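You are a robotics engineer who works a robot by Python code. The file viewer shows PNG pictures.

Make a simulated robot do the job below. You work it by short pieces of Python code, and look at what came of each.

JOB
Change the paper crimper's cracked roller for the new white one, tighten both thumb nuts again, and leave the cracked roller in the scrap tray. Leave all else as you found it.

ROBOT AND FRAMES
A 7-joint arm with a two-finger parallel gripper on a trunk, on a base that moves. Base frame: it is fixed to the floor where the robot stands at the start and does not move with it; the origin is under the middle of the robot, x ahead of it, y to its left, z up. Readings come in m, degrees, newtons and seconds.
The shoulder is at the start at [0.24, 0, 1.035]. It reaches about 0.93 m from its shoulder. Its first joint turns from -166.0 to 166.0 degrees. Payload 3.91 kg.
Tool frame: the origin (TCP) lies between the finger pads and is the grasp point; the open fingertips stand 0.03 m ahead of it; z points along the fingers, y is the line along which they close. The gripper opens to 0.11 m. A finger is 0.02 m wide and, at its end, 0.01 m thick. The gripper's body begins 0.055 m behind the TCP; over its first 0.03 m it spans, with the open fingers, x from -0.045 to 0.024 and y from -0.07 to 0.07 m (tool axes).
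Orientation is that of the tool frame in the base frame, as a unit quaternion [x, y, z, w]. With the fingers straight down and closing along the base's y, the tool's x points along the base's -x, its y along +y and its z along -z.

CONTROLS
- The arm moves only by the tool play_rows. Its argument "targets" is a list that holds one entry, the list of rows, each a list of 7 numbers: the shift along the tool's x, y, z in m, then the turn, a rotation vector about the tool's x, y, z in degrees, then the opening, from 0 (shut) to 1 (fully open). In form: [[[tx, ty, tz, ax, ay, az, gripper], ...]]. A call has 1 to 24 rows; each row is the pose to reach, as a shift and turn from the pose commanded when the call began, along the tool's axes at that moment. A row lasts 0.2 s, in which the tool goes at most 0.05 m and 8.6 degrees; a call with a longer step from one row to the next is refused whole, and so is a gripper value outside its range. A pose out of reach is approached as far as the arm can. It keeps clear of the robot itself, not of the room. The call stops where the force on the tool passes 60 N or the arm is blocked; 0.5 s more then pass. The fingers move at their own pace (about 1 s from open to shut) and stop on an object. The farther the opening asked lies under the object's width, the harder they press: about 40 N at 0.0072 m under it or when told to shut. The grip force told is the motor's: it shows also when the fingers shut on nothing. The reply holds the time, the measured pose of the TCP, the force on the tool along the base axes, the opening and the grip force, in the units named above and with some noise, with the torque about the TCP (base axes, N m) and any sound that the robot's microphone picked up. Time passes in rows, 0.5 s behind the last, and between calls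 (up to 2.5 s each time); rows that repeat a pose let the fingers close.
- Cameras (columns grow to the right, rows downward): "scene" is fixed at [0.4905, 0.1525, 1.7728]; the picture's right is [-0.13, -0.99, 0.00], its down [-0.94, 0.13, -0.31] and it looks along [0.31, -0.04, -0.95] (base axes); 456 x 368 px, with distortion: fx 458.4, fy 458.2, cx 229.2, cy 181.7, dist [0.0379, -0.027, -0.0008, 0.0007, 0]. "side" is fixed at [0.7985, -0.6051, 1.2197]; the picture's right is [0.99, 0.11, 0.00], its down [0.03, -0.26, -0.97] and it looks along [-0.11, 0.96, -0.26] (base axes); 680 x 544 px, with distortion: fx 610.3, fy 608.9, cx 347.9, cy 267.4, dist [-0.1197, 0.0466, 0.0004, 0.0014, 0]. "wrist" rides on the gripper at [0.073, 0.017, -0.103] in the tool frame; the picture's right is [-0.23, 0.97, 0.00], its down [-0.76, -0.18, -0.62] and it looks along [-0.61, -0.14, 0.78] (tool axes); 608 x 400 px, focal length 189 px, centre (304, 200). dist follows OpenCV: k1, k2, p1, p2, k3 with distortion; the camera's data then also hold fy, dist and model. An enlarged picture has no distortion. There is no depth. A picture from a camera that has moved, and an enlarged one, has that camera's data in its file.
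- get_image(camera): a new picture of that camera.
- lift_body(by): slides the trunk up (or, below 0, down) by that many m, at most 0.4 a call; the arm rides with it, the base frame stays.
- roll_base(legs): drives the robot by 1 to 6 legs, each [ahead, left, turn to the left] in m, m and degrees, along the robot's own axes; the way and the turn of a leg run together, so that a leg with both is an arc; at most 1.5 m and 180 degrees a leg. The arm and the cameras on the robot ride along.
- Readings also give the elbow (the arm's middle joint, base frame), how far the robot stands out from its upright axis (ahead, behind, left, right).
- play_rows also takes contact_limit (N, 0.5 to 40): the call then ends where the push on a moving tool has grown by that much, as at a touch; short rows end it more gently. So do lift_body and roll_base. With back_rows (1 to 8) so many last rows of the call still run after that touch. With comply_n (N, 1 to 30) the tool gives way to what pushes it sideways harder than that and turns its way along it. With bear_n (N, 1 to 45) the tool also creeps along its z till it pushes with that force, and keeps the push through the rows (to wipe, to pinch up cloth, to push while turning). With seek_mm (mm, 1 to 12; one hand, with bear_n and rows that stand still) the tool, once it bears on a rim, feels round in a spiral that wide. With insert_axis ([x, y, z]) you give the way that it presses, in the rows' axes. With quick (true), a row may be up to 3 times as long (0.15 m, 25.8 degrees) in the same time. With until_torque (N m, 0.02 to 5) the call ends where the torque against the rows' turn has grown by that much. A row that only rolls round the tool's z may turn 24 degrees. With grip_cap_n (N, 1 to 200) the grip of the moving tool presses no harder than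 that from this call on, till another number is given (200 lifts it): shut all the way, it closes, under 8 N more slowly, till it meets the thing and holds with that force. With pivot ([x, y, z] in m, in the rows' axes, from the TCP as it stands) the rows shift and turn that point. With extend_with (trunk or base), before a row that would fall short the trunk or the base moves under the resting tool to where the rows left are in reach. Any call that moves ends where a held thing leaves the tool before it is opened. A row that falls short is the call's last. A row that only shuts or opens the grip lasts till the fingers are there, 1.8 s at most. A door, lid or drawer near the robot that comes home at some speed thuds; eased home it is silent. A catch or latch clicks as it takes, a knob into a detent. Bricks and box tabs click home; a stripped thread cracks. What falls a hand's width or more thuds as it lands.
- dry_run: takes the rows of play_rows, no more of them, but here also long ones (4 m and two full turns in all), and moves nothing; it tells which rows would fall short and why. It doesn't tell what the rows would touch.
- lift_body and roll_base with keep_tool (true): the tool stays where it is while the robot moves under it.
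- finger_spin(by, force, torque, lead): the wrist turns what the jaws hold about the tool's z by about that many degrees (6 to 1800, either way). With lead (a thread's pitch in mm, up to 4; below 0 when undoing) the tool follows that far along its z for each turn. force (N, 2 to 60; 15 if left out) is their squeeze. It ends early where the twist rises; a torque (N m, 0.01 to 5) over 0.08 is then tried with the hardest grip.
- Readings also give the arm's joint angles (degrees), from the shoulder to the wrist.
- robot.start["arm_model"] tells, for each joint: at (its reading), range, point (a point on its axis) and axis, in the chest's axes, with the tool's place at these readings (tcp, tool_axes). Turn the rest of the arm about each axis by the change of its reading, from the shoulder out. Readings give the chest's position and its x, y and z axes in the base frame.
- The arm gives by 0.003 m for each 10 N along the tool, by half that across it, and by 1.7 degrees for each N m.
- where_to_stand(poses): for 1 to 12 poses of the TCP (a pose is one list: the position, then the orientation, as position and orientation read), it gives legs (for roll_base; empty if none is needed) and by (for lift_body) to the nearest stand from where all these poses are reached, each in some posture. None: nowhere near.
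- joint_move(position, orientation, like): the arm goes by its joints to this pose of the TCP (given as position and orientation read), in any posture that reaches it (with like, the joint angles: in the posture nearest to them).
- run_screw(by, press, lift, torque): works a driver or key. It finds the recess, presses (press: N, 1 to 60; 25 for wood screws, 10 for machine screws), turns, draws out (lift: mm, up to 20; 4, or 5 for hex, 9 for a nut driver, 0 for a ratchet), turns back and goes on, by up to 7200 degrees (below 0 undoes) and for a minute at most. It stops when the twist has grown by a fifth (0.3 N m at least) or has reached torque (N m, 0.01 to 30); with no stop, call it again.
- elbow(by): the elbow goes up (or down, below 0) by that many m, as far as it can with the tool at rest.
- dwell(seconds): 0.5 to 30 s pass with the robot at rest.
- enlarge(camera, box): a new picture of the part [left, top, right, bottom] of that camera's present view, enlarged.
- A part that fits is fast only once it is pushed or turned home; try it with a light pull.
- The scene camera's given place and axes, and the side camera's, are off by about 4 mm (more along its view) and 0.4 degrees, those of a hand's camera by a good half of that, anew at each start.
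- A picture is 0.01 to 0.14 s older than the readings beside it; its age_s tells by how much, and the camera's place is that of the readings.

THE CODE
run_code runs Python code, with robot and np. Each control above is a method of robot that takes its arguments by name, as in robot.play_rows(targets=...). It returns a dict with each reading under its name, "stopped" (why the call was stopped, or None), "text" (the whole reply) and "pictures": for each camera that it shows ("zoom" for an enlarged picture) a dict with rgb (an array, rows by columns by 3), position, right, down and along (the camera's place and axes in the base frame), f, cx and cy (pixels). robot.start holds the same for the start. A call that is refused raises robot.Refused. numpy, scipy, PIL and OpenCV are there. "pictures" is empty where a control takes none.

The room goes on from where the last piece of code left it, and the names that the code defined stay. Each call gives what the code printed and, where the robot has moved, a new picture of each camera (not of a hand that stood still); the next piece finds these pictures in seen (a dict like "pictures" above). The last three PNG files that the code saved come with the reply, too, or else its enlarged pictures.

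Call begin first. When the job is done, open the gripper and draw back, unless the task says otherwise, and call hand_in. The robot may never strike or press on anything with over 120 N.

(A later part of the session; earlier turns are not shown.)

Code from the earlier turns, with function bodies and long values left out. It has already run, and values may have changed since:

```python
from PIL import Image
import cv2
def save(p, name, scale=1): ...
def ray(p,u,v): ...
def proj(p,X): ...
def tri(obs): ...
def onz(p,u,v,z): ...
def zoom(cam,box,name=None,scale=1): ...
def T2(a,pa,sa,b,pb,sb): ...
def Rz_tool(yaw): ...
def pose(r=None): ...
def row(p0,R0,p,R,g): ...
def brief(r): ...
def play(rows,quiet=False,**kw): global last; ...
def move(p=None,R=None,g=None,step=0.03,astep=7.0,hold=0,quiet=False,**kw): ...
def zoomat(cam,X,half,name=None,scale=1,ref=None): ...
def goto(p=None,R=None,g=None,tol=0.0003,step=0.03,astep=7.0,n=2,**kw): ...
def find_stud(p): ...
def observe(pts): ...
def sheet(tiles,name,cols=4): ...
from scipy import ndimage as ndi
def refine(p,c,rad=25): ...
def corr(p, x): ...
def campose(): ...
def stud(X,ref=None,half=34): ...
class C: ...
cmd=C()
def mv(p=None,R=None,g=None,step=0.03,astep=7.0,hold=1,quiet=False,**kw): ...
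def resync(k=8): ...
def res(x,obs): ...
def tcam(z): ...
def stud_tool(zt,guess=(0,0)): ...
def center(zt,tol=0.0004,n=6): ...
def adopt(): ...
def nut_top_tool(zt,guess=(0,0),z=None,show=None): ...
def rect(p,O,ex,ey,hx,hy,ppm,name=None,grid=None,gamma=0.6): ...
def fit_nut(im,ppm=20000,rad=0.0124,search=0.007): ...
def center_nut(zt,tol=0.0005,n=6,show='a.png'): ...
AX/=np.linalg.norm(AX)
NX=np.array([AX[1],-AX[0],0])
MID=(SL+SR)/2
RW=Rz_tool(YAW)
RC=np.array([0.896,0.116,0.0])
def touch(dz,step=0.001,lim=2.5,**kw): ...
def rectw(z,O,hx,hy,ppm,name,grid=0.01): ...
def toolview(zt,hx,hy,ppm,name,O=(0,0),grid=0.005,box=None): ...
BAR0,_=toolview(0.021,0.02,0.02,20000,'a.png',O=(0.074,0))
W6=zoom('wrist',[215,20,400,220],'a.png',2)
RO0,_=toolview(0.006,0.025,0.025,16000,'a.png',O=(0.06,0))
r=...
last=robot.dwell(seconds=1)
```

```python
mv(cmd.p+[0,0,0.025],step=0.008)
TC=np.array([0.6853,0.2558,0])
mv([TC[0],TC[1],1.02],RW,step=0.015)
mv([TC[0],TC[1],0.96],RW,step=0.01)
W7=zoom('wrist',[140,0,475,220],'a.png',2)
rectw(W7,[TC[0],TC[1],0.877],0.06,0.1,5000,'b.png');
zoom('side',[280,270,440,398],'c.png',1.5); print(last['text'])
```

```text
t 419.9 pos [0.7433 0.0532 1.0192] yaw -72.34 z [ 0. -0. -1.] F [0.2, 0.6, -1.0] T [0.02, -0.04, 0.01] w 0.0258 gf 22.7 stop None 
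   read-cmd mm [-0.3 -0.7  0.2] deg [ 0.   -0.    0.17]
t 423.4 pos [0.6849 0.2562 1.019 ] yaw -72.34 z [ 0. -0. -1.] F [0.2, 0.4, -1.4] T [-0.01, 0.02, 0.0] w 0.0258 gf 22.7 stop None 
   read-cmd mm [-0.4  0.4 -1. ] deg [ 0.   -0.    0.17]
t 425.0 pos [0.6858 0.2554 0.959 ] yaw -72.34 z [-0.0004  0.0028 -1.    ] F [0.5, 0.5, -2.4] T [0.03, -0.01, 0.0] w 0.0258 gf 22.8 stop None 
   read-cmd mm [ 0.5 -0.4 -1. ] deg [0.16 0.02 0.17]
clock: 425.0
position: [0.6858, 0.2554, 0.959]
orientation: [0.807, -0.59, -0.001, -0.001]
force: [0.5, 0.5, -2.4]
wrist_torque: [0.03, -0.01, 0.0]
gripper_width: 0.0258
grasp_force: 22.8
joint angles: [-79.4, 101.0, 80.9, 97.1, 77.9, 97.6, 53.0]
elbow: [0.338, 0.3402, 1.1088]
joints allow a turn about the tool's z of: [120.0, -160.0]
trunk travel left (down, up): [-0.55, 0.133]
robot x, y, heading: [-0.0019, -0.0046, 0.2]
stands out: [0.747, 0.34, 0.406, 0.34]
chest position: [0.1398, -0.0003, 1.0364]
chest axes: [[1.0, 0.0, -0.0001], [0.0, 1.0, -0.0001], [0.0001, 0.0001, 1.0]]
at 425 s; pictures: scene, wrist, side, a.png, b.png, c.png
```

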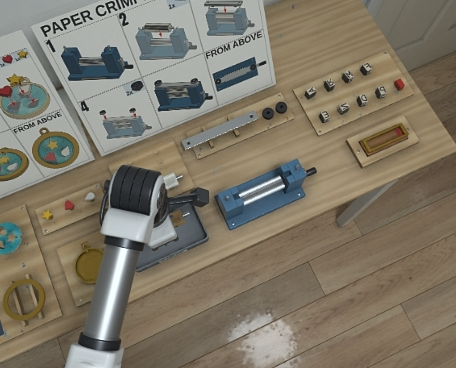

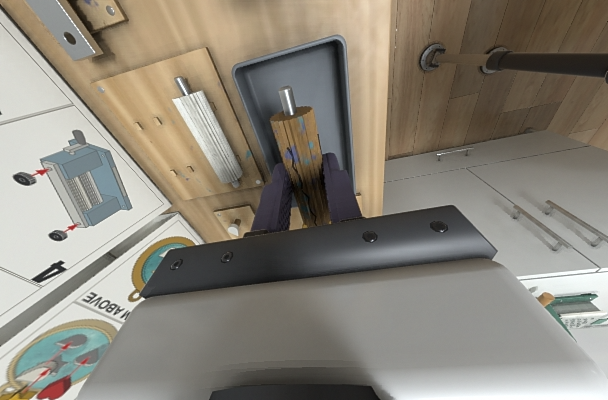

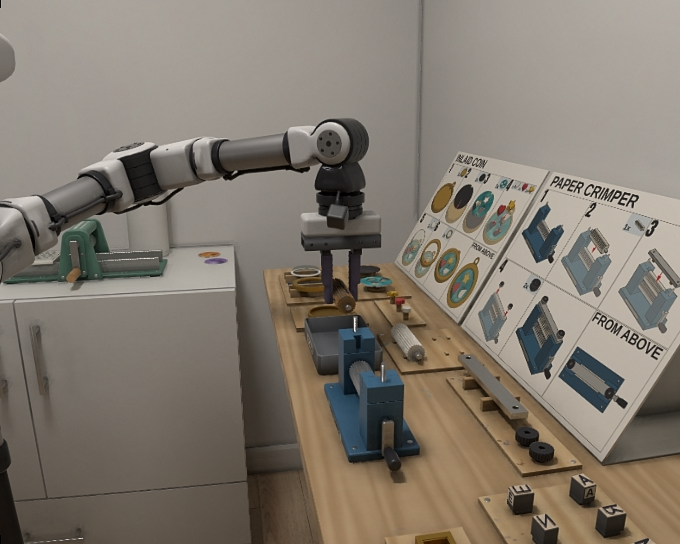

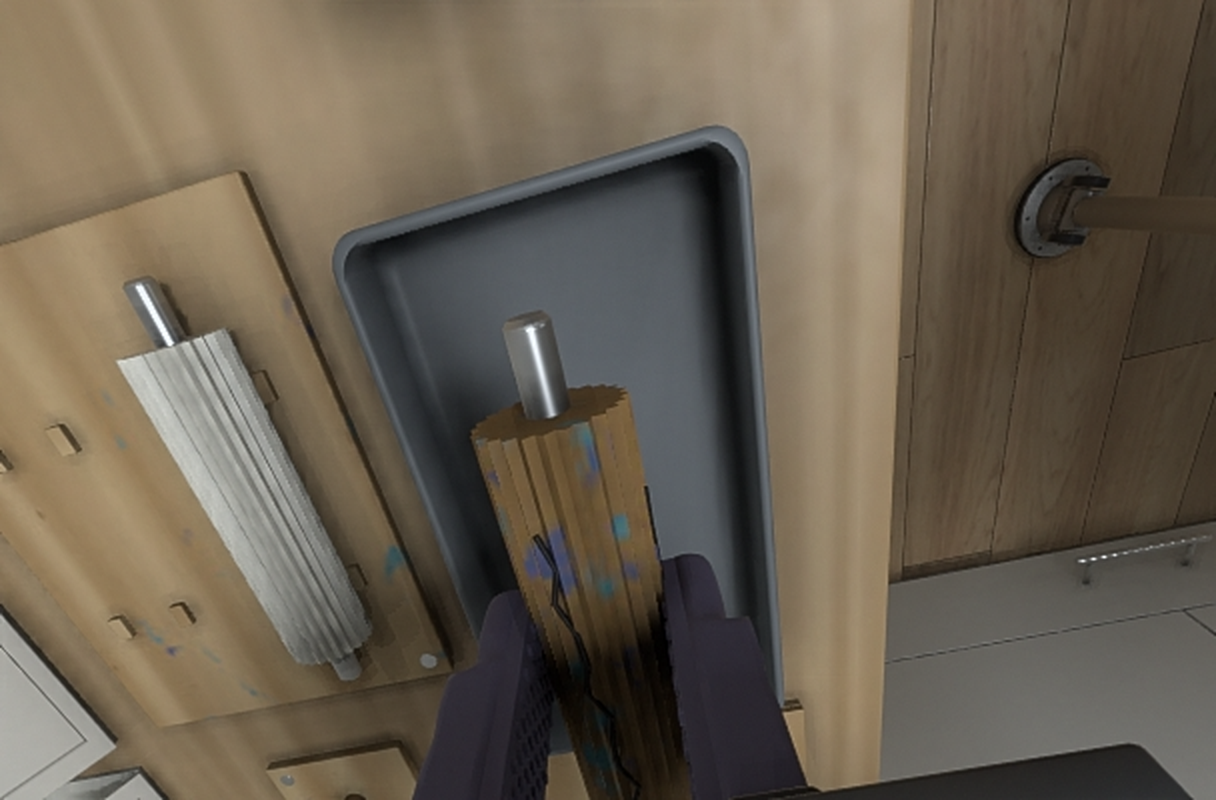

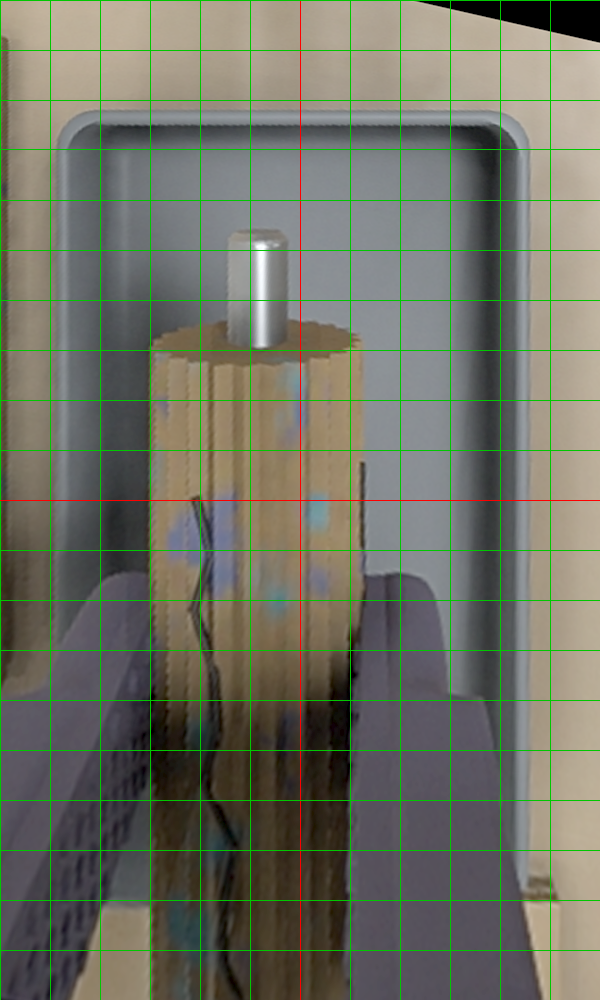

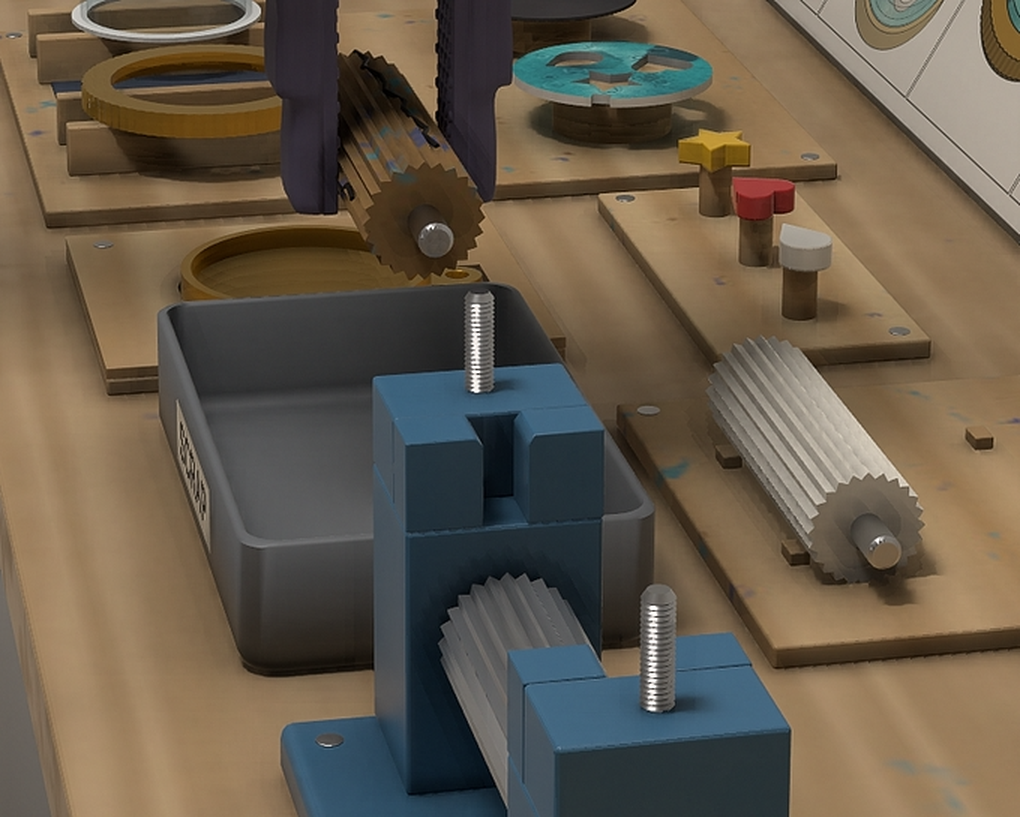

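```python
r=mv([TC[0],TC[1],0.896],RW,step=0.005,contact_limit=4)
if not r['stopped']: r=touch(-0.02,lim=3)
last=robot.dwell(seconds=1); brief(last)
zoom('side',[280,270,440,398],'c.png',1.5);
```

```text
t 428.0 pos [0.6842 0.2545 0.8956] yaw -72.34 z [-0.0016  0.0012 -1.    ] F [-0.8, 1.2, -0.9] T [-0.04, -0.01, -0.02] w 0.0258 gf 22.3 stop None 
   read-cmd mm [-1.1 -1.3 -0.4] deg [0.07 0.09 0.17]
t 431.8 pos [0.686  0.2549 0.8831] yaw -72.34 z [-0.0004  0.0028 -1.    ] F [-0.7, 0.6, 0.0] T [-0.02, -0.02, 0.0] w 0.0258 gf 22.4 stop stopped in row 16: the force on the tool changed by as much as was asked; the commanded pose now lies on the row's line, as far along as the tool got 
t 432.8 pos [0.686  0.2549 0.8831] yaw -72.34 z [-0.0004  0.0028 -1.    ] F [0.5, 0.5, 0.0] T [0.02, 0.0, 0.01] w 0.0258 gf 22.4 stop None
at 433 s; pictures: scene, wrist, side, c.png
```

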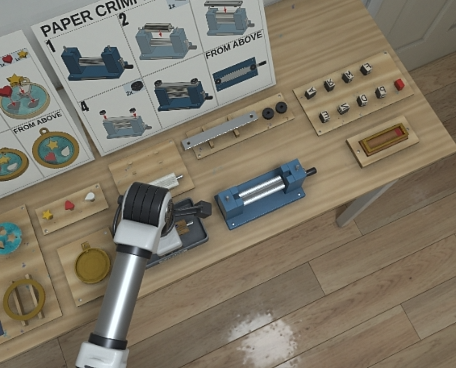

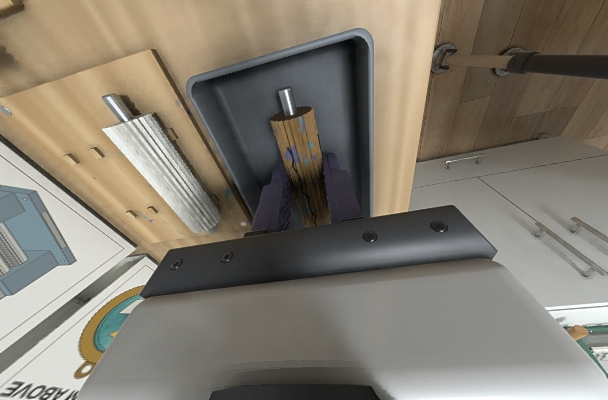

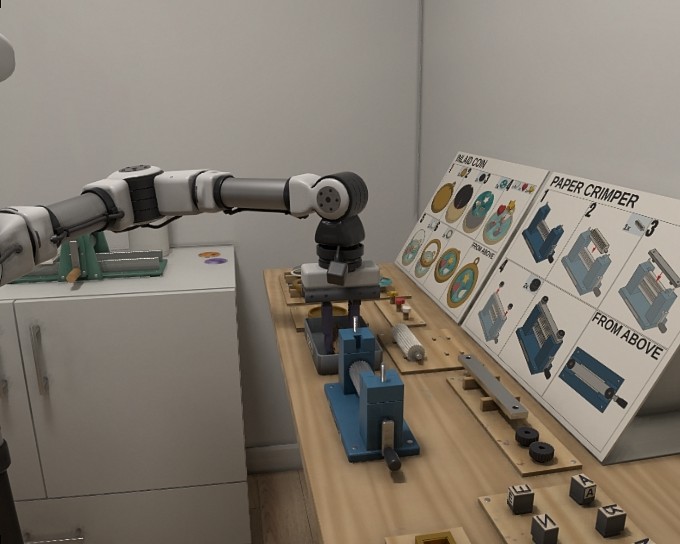

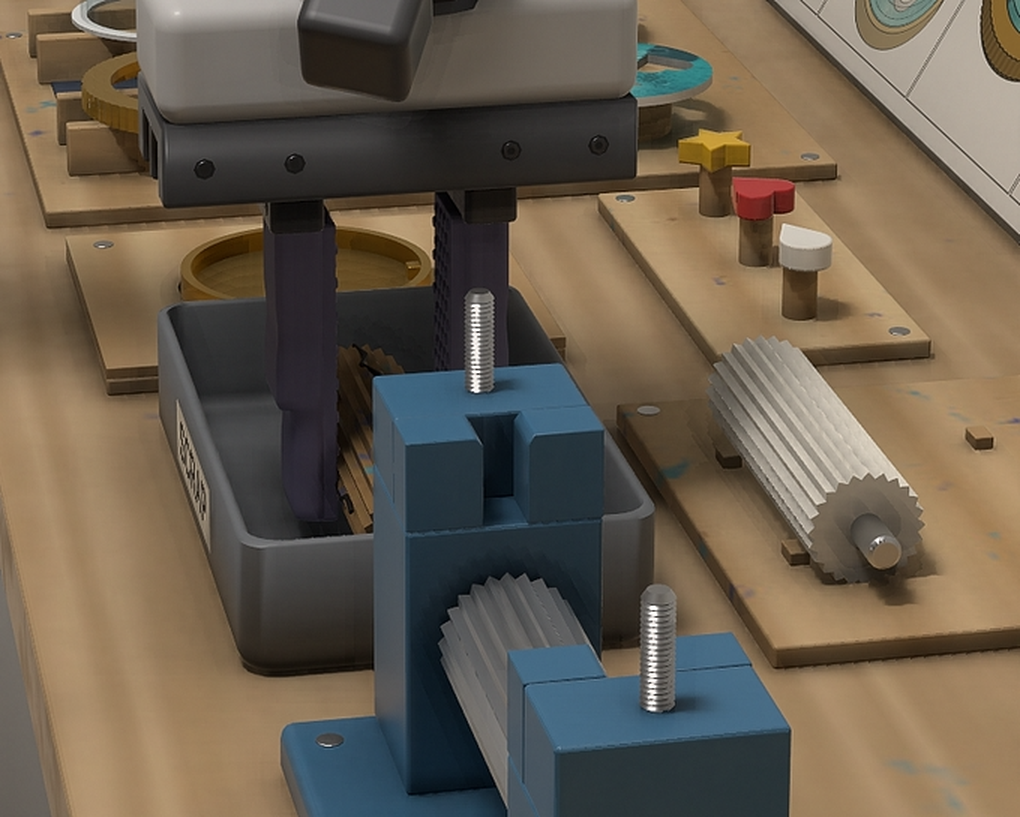

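```python
mv(g=0.33,hold=5)
mv(cmd.p+[0,0,0.06],step=0.01)
NC=np.array([0.786,0.265,0.865])
mv([NC[0],NC[1],0.945],RW,step=0.015,g=0.42)
mv([NC[0],NC[1],0.93],RW,step=0.01)
resync(4)
W8=zoom('wrist',[215,40,400,220],'a.png',2)
rectw(W8,NC,0.03,0.07,8000,'b.png',grid=0.005);
zoom('side',[360,280,480,376],'c.png',1.5);
```

```text
t 434.6 pos [0.686  0.2549 0.8832] yaw -72.34 z [-0.0004  0.0028 -1.    ] F [-0.3, 0.7, -0.2] T [0.0, 0.0, 0.01] w 0.0356 gf 0.0 stop None 
   read-cmd mm [ 0.7 -0.9  0.1] deg [0.16 0.02 0.17]
t 436.2 pos [0.6851 0.2535 0.9433] yaw -72.34 z [-0.0004  0.0028 -1.    ] F [-0.3, 0.7, 0.2] T [0.01, -0.02, -0.04] w 0.0356 gf 0.1 stop None 
   read-cmd mm [-0.2 -2.3  0.2] deg [0.16 0.02 0.17]
t 438.0 pos [0.7863 0.2637 0.9439] yaw -72.27 z [-0.0012 -0.0016 -1.    ] F [0.1, 0.3, -1.0] T [-0.01, 0.02, 0.02] w 0.046 gf 0.1 stop None 
   read-cmd mm [ 0.3 -1.3 -1.1] deg [-0.09  0.07  0.24]
t 438.8 pos [0.7852 0.263  0.9296] yaw -72.27 z [ 0. -0. -1.] F [-0.8, 0.6, 0.3] T [0.02, -0.03, -0.02] w 0.046 gf 0.2 stop None 
   read-cmd mm [-0.8 -2.  -0.4] deg [ 0.   -0.    0.24]
resync [ 0.   -1.63 -0.3 ] [0.06 0.03 0.21]
at 439 s; pictures: scene, wrist, side, a.png, b.png, c.png
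```

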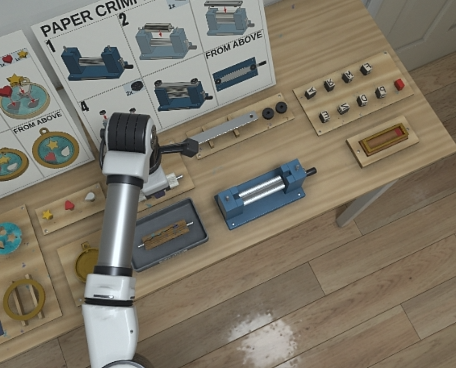

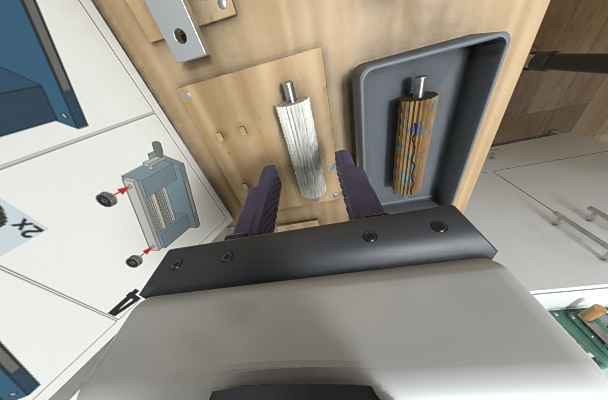

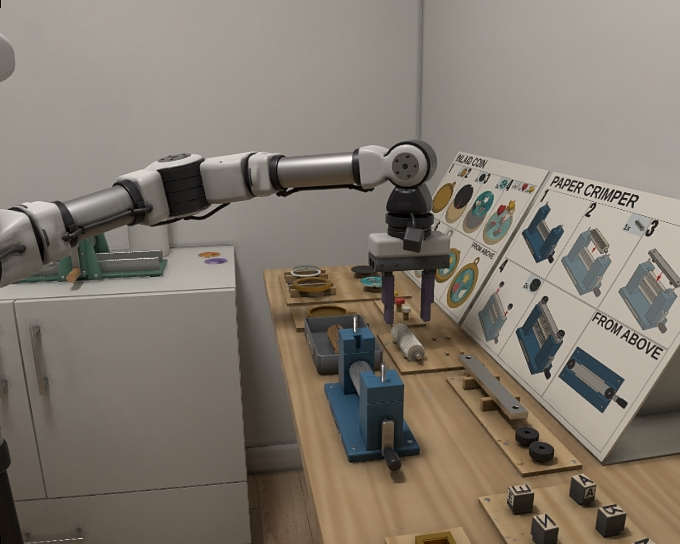

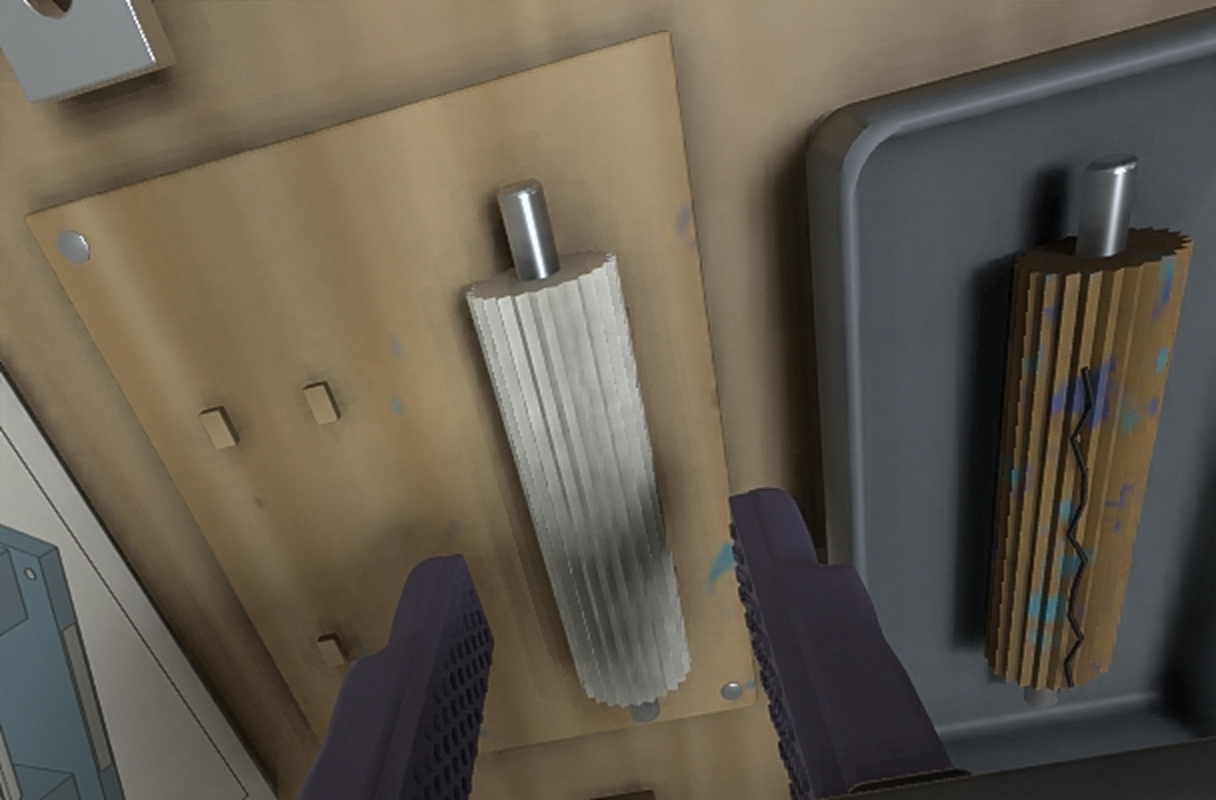

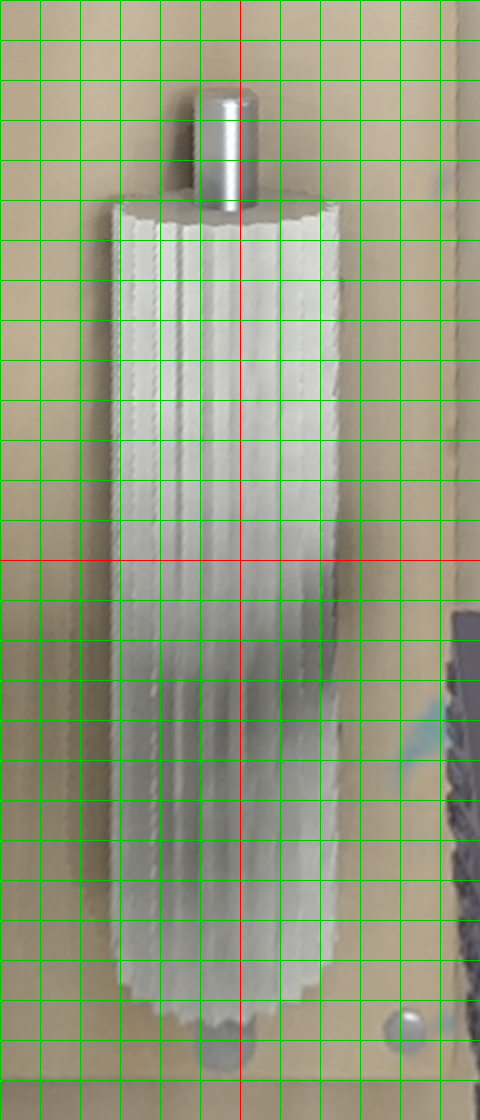

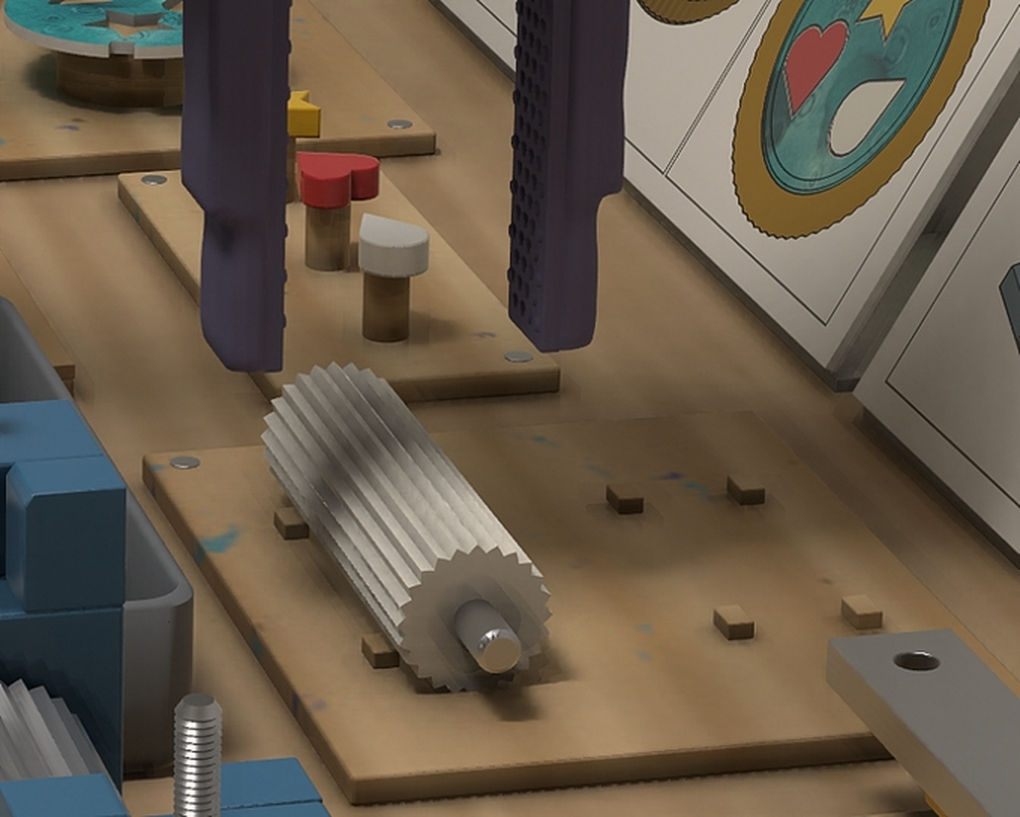

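```python
NC=NC+0.00175*NX+0.001*AX
mv([NC[0],NC[1],0.905],RW,step=0.01)
r=mv([NC[0],NC[1],0.887],RW,step=0.003,hold=2,contact_limit=4)
toolview(0.022,0.025,0.04,12000,'b.png',O=(0.03,0));
zoom('side',[360,290,480,386],'c.png',1.5);
```

```text
t 439.8 pos [0.7869 0.2671 0.9042] yaw -72.75 z [ 0. -0. -1.] F [0.7, 0.9, -0.2] T [-0.01, 0.03, 0.01] w 0.046 gf 0.0 stop None 
   read-cmd mm [-0.5  0.6 -0.8] deg [ 0.   -0.   -0.24]
t 441.6 pos [0.787  0.2673 0.8859] yaw -72.75 z [-0.0012 -0.0016 -1.    ] F [0.1, 0.0, 0.4] T [-0.01, 0.0, 0.01] w 0.046 gf 0.2 stop None 
   read-cmd mm [-0.4  0.8 -1.1] deg [-0.09  0.07 -0.24]
at 442 s; pictures: scene, wrist, side, b.png, c.png
```

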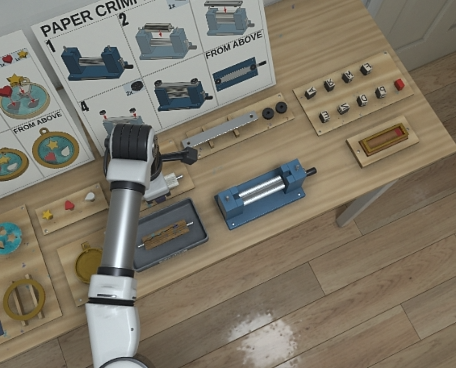

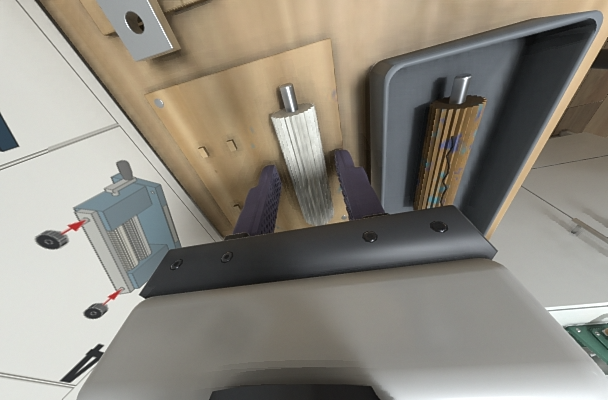

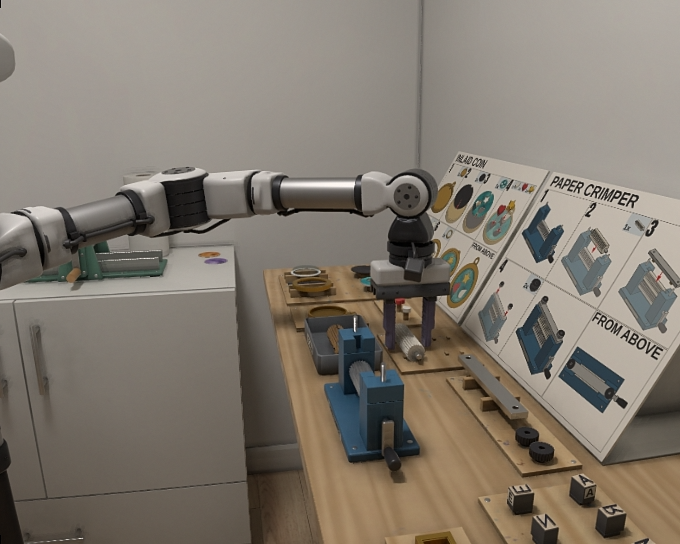

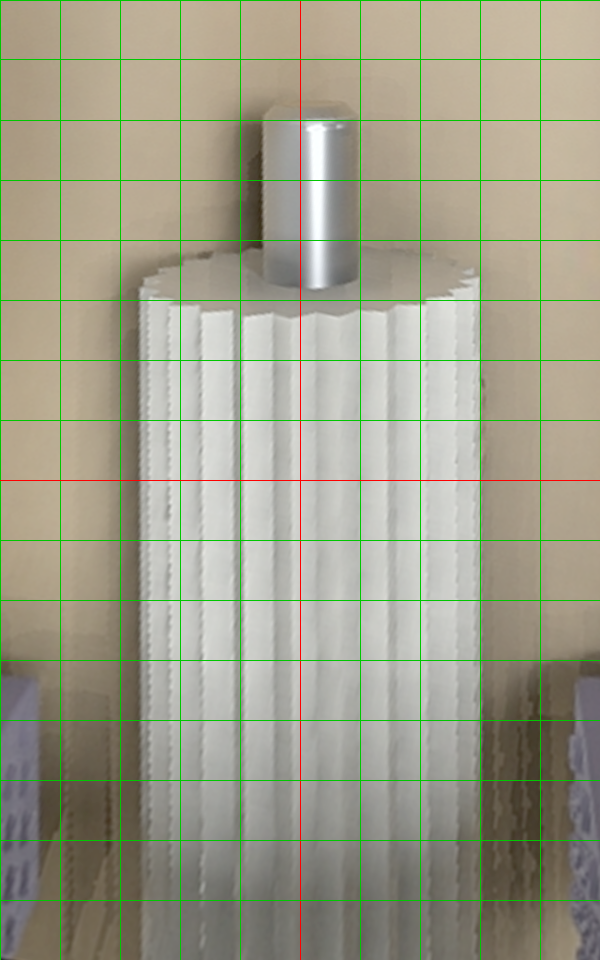

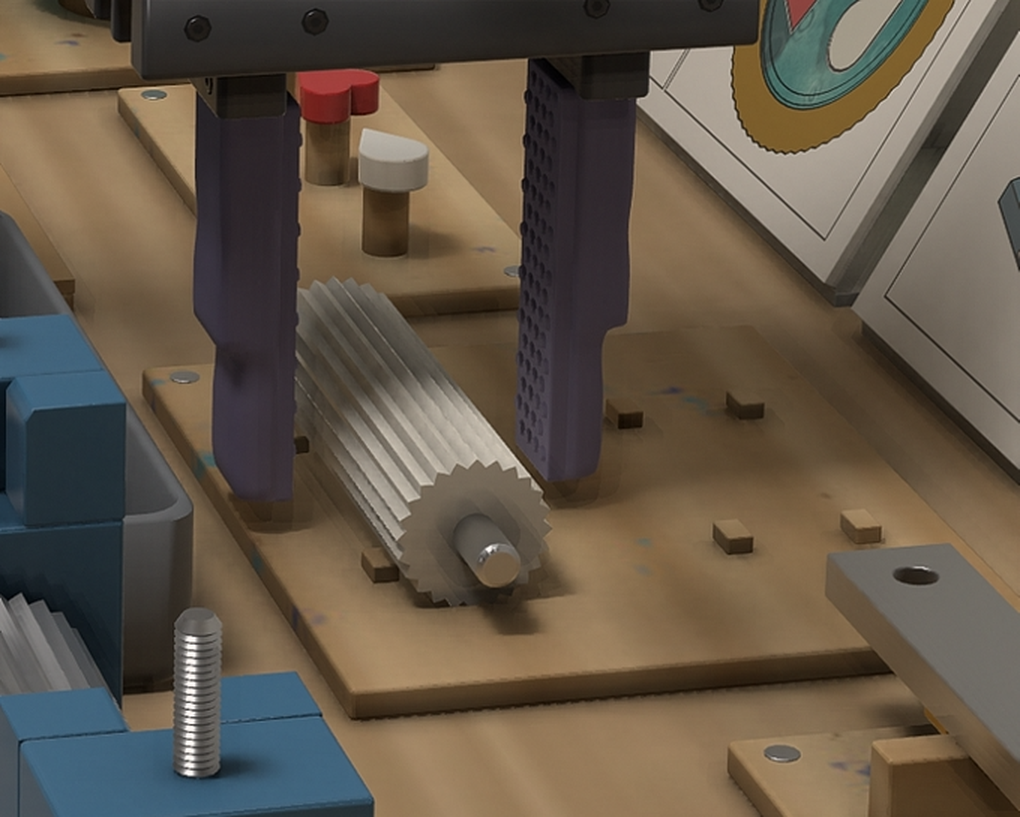

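```python
mv(cmd.p+cmd.R@np.array([0.0014,0.0009,0]),hold=2)
mv(g=0.0,hold=6,grip_cap_n=25)
last=robot.dwell(seconds=1); brief(last)
r=mv(cmd.p+[0,0,0.02],step=0.003,contact_limit=8)
r=mv([cmd.p[0],cmd.p[1],1.02],step=0.012)
last=robot.dwell(seconds=1); brief(last); print(last['mean force'])
mv([MID[0],MID[1],1.02],RW,step=0.015)
mv([MID[0],MID[1],0.994],RW,step=0.008)
resync(4)
RN1,_=toolview(0.022,0.025,0.025,16000,'b.png',O=(0.05,0));
zoom('side',[310,290,450,402],'c.png',1.5);
```

```text
t 442.3 pos [0.7877 0.2669 0.8865] yaw -72.75 z [ 0. -0. -1.] F [0.2, 0.0, -0.2] T [0.0, 0.01, -0.02] w 0.046 gf 0.1 stop None 
   read-cmd mm [ 0.8  2.  -0.5] deg [-0.    0.   -0.24]
t 444.9 pos [0.7877 0.2669 0.8865] yaw -72.75 z [ 0. -0. -1.] F [-0.3, 0.4, 0.6] T [-0.01, 0.01, -0.01] w 0.0256 gf 23.2 stop None 
   read-cmd mm [ 0.8  2.  -0.5] deg [-0.    0.   -0.24]
t 445.9 pos [0.7877 0.2669 0.8865] yaw -72.75 z [ 0. -0. -1.] F [-0.2, -0.6, 0.0] T [-0.01, 0.02, 0.0] w 0.0256 gf 23.4 stop None 
t 447.7 pos [0.7865 0.2668 0.9064] yaw -72.75 z [-0.0012 -0.0016 -1.    ] F [-0.2, -0.1, -0.4] T [-0.01, 0.0, 0.0] w 0.0256 gf 23.7 stop None 
   read-cmd mm [-0.4  1.9 -0.6] deg [-0.09  0.07 -0.24]
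t 450.3 pos [0.7895 0.2647 1.0204] yaw -72.75 z [ 0. -0. -1.] F [0.8, -0.1, 0.2] T [-0.02, -0.05, -0.02] w 0.0256 gf 23.1 stop None 
   read-cmd mm [ 2.6 -0.2  0.4] deg [-0.    0.   -0.24]
t 451.3 pos [0.7895 0.2648 1.0202] yaw -72.75 z [ 0. -0. -1.] F [-0.1, 0.9, -0.6] T [-0.01, 0.03, -0.01] w 0.0256 gf 23.6 stop None 
[0.05, 0.12, -1.01]
t 454.6 pos [0.7439 0.054  1.0199] yaw -72.75 z [ 0. -0. -1.] F [0.3, -0.1, -0.6] T [0.01, 0.04, 0.05] w 0.0256 gf 23.5 stop None 
   read-cmd mm [ 0.3  0.1 -0.1] deg [-0.    0.   -0.24]
t 455.8 pos [0.743  0.0542 0.9928] yaw -72.75 z [-0.0012 -0.0016 -1.    ] F [-1.1, 0.4, 0.6] T [0.02, -0.01, 0.01] w 0.0256 gf 23.0 stop None 
   read-cmd mm [-0.6  0.3 -1.2] deg [-0.09  0.07 -0.24]
resync [ 0.44  0.56 -0.38] [-0.05  0.03 -0.24]
at 456 s; pictures: scene, wrist, side, b.png, c.png
```

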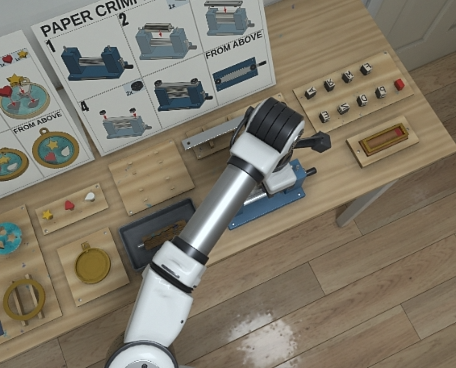

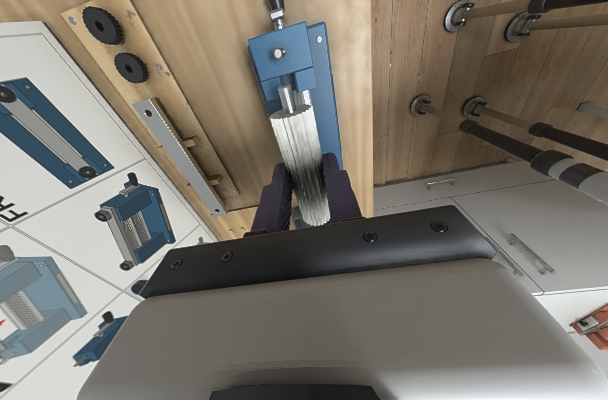

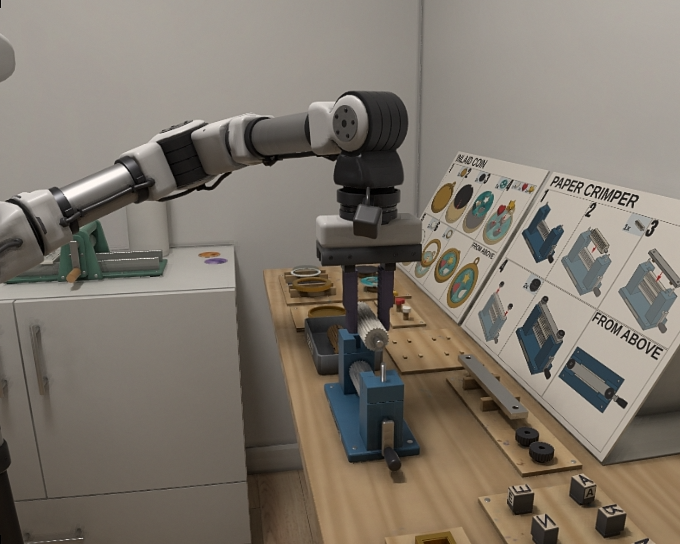

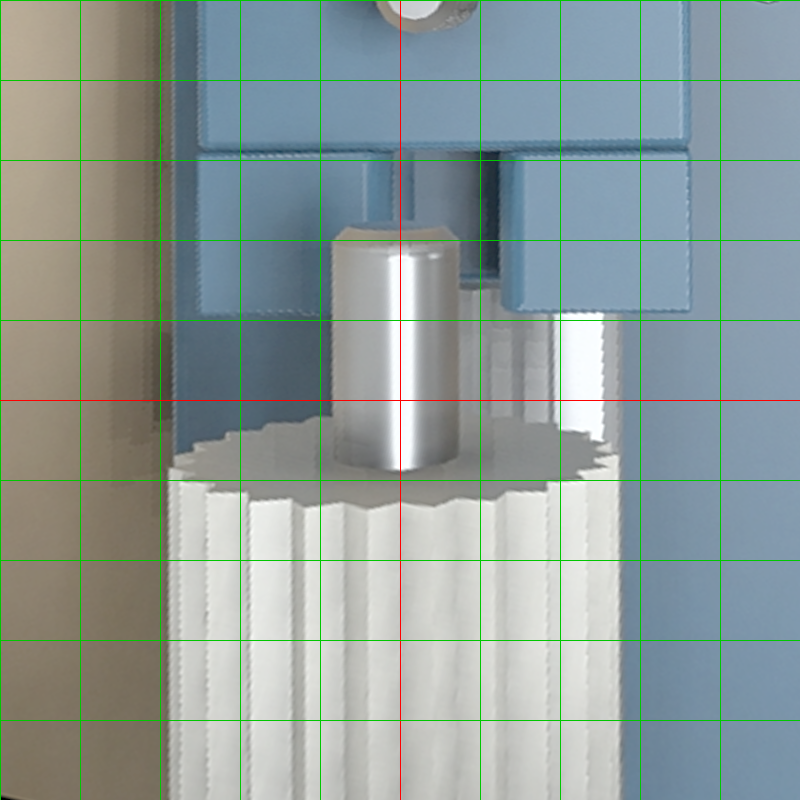

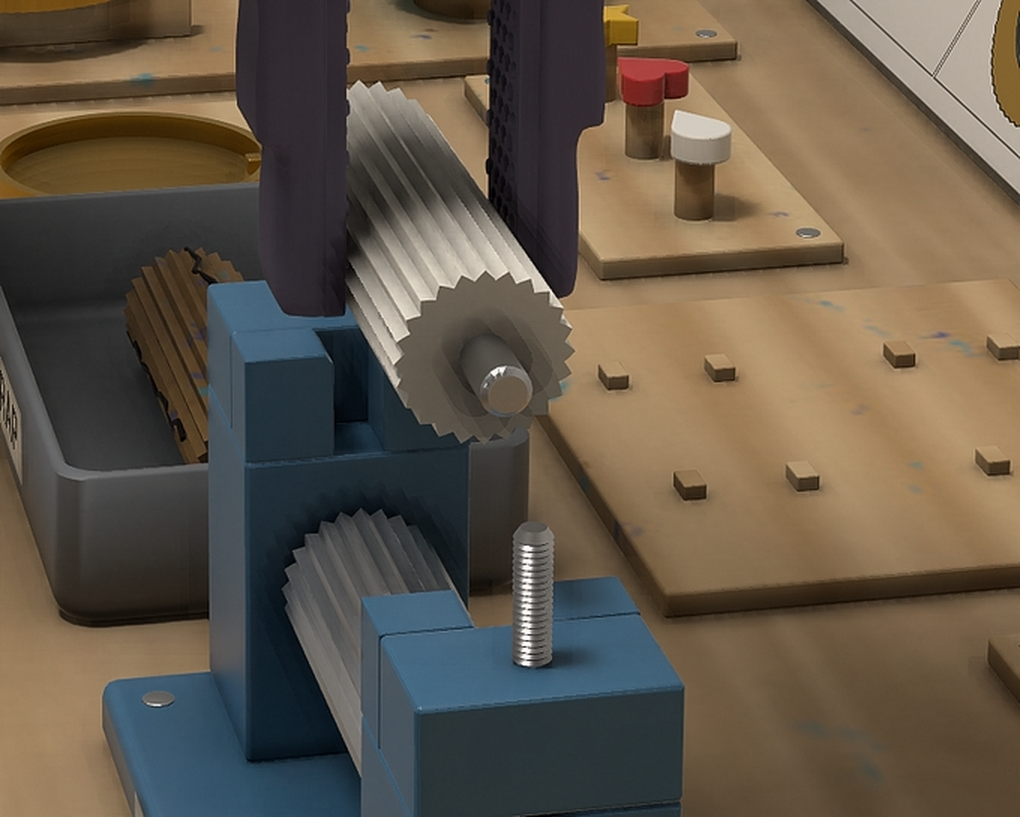

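```python
def stud_in(z,zt,guess):
    c=proj(tcam(z),[guess[0],guess[1],zt])
    g=np.asarray(z['rgb']).astype(float)
    # rectify around the guess and fit the flat top (radius about 2 mm)
    ppm=40000; im=rect(tcam(z),[guess[0],guess[1],zt],[0,1,0],[-1,0,0],0.008,0.008,ppm,gamma=1.0)
    a=cv2.GaussianBlur(im.astype(np.float32).mean(2),(0,0),2)
    th=np.radians(np.arange(0,360,6)); dv=np.stack([np.cos(th),np.sin(th)],1); c0=np.array([320.,320.])
    def sc(c,r):
        i=ndi.map_coordinates(a,(c+dv*(r-6)).T[::-1],order=1,mode='nearest'); o=ndi.map_coordinates(a,(c+dv*(r+6)).T[::-1],order=1,mode='nearest')
        return np.clip(i-o,-20,40).sum()
    b=max((sc(c0+[dx,dy],r),dx,dy,r) for dx in range(-160,161,6) for dy in range(-160,161,6) for r in (80,))
    b=max((sc(c0+[dx,dy],r),dx,dy,r) for dx in range(b[1]-6,b[1]+7) for dy in range(b[2]-6,b[2]+7) for r in range(74,88,2))
    cv2.circle(im,(320+b[1],320+b[2]),b[3],(255,0,0),1)
    return np.array([guess[0]-b[2]/ppm,guess[1]+b[1]/ppm]),b[3]/ppm,b[0],im
ref_ro,rr,sc_,im0=stud_in(RO0,0.939-0.954,(0.074,0)); print('ref',ref_ro*1000,rr*1000,sc_)
ref_bar,rr,sc_,im1=stud_in(BAR0,0.962-0.954,(0.074,0)); print('ref bar',ref_bar*1000,rr*1000,sc_)
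def stud_now(guess=(0.074,0)):
    zt=cmd.p[2]-0.954
    z,_=toolview(zt,0.014,0.014,2000,None,O=guess)
    return stud_in(z,zt,guess)
def servo(target,tol=0.00035,n=8):
    for i in range(n):
        X,rr,sc_,im=stud_now(); e=X-target; print('  err',(e*1000).round(2),round(rr*1000,2),round(sc_))
        if np.linalg.norm(e)<tol or i==n-1: break
        k=1.0 if np.linalg.norm(e)>0.0015 else 0.6
        mv(cmd.p+cmd.R@np.array([e[0],e[1],0])*k,quiet=True,hold=1)
    return e,im
mv([MID[0],MID[1],0.9665],RW,step=0.005,contact_limit=4)
TGT=ref_ro+[0.0007,-0.0004]
e,im2=servo(TGT)
Image.fromarray(np.hstack([im0,im2])).save('a.png')
toolview(0.0335,0.04,0.055,8000,'b.png',O=(0.04,0));
zoom('side',[325,310,425,390],'c.png',1.5);
```

```text
ref [73.825  0.325] 2.0500000000000003 2216.5776
ref bar [73.4   0.05] 2.0 2400.0
t 457.5 pos [0.7419 0.0538 0.9669] yaw -72.75 z [ 0. -0. -1.] F [0.7, 0.8, -1.5] T [0.02, -0.01, -0.03] w 0.0256 gf 23.3 stop None 
   read-cmd mm [-1.7 -0.1  0.4] deg [-0.   -0.   -0.24]
  err [ 0.2  -0.52] 2.0 2400
  err [0.57 0.57] 2.0 2400
  err [ 0.25 -0.77] 2.0 2400
  err [-0.05  0.38] 2.0 2400
  err [-1.1 -0.1] 2.0 2400
  err [-0.15  0.33] 2.0 2400
  err [ 0.25 -0.55] 2.0 2400
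  err [ 0.22 -0.48] 2.0 2400
at 461 s; pictures: scene, wrist, side, a.png, b.png, c.png
```

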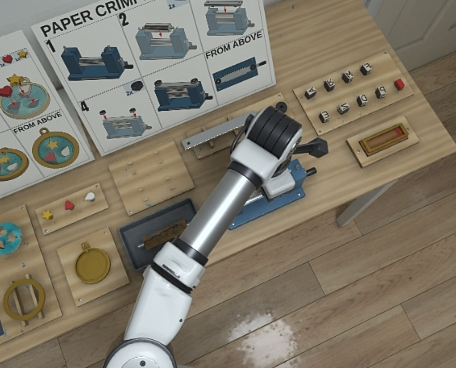

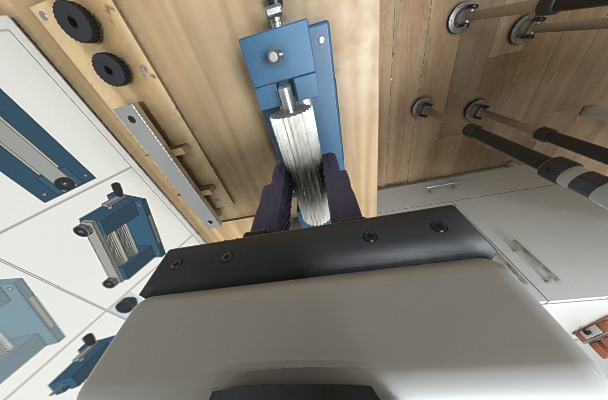

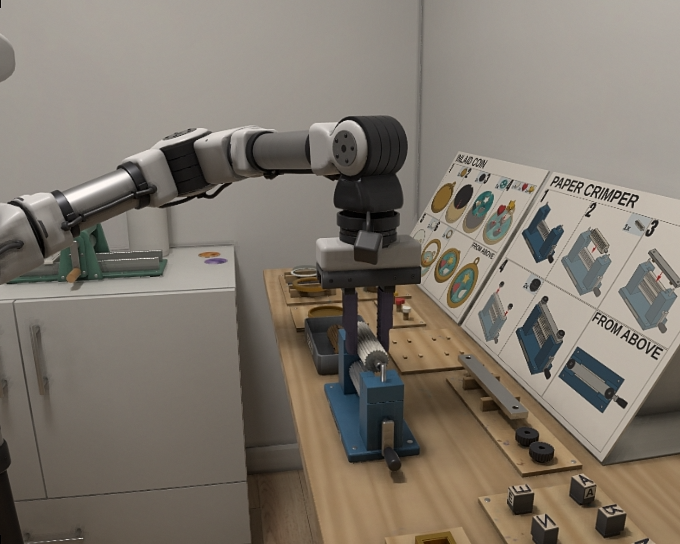

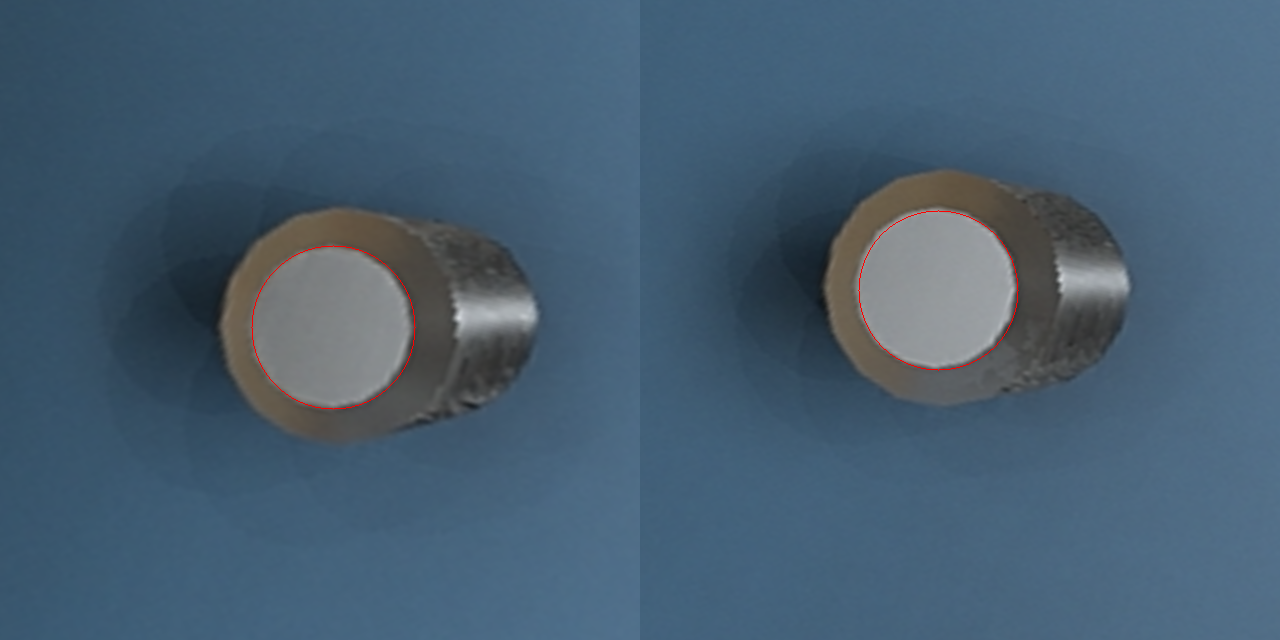

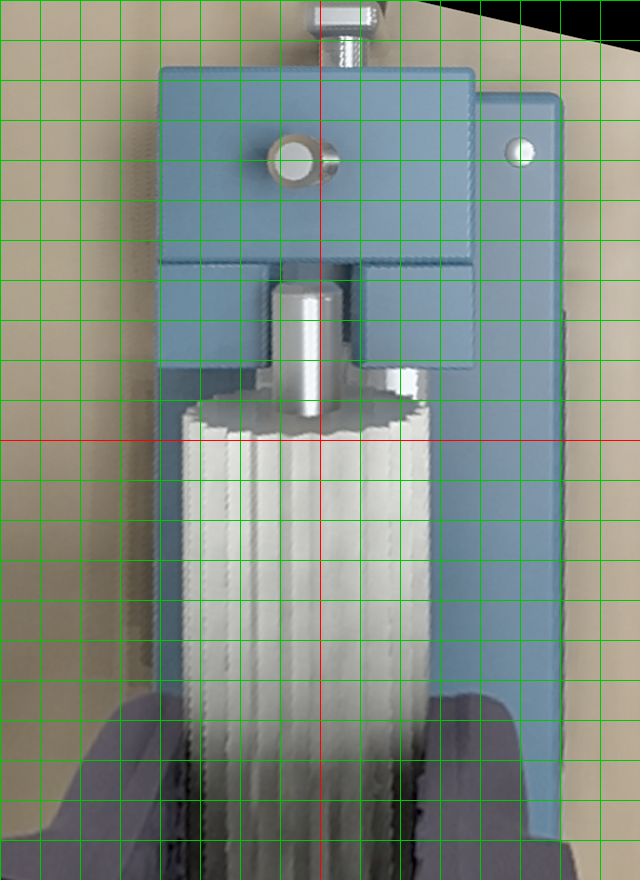

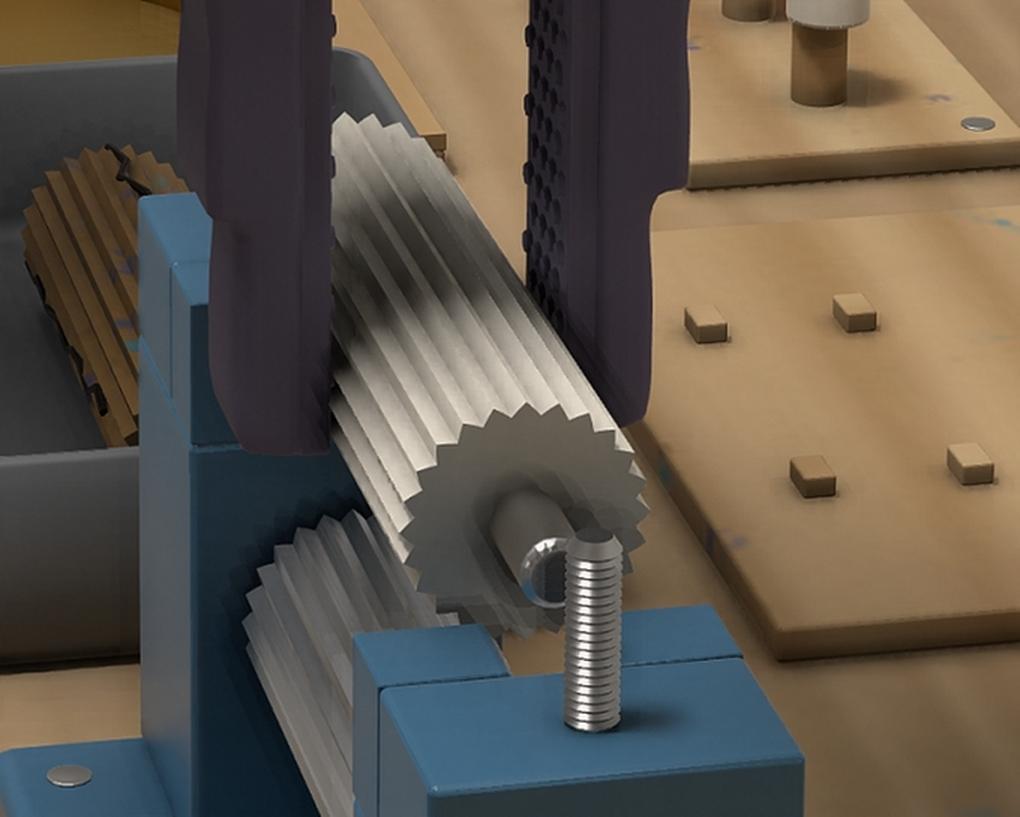

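```python
r=touch(-0.012,lim=4)
print(stud_now()[0]-TGT)
if not r['stopped']: r=touch(-0.018,lim=4)
last=robot.dwell(seconds=1); brief(last); print(last['mean force'])
print(stud_now()[0]-TGT)
toolview(cmd.p[2]-0.933,0.025,0.025,16000,'b.png',O=(0.06,0));
zoom('side',[320,310,440,406],'c.png',1.5);
```

```text
t 463.8 pos [0.7432 0.0542 0.9541] yaw -72.43 z [-0.0012 -0.0016 -1.    ] F [-1.2, -0.2, -1.3] T [-0.03, -0.01, -0.04] w 0.0256 gf 23.0 stop None 
   read-cmd mm [-0.8  0.2 -0.4] deg [-0.09  0.07  0.08]
[0.0005 0.0001]
t 466.6 pos [0.7434 0.0528 0.9467] yaw -72.59 z [ 0.0008  0.0044 -1.    ] F [0.0, 0.2, -1.2] T [0.0, -0.03, -0.06] w 0.0256 gf 22.9 stop stopped in row 11: the force on the tool changed by as much as was asked; the commanded pose now lies on the row's line, as far along as the tool got 
t 467.6 pos [0.7433 0.0526 0.9466] yaw -72.75 z [ 0.0036  0.0048 -1.    ] F [3.6, 2.1, -0.5] T [0.03, -0.07, -0.04] w 0.0256 gf 23.9 stop None 
[2.67, 1.33, -0.33]
[ 0.0003 -0.0013]
at 468 s; pictures: scene, wrist, side, b.png, c.png
```

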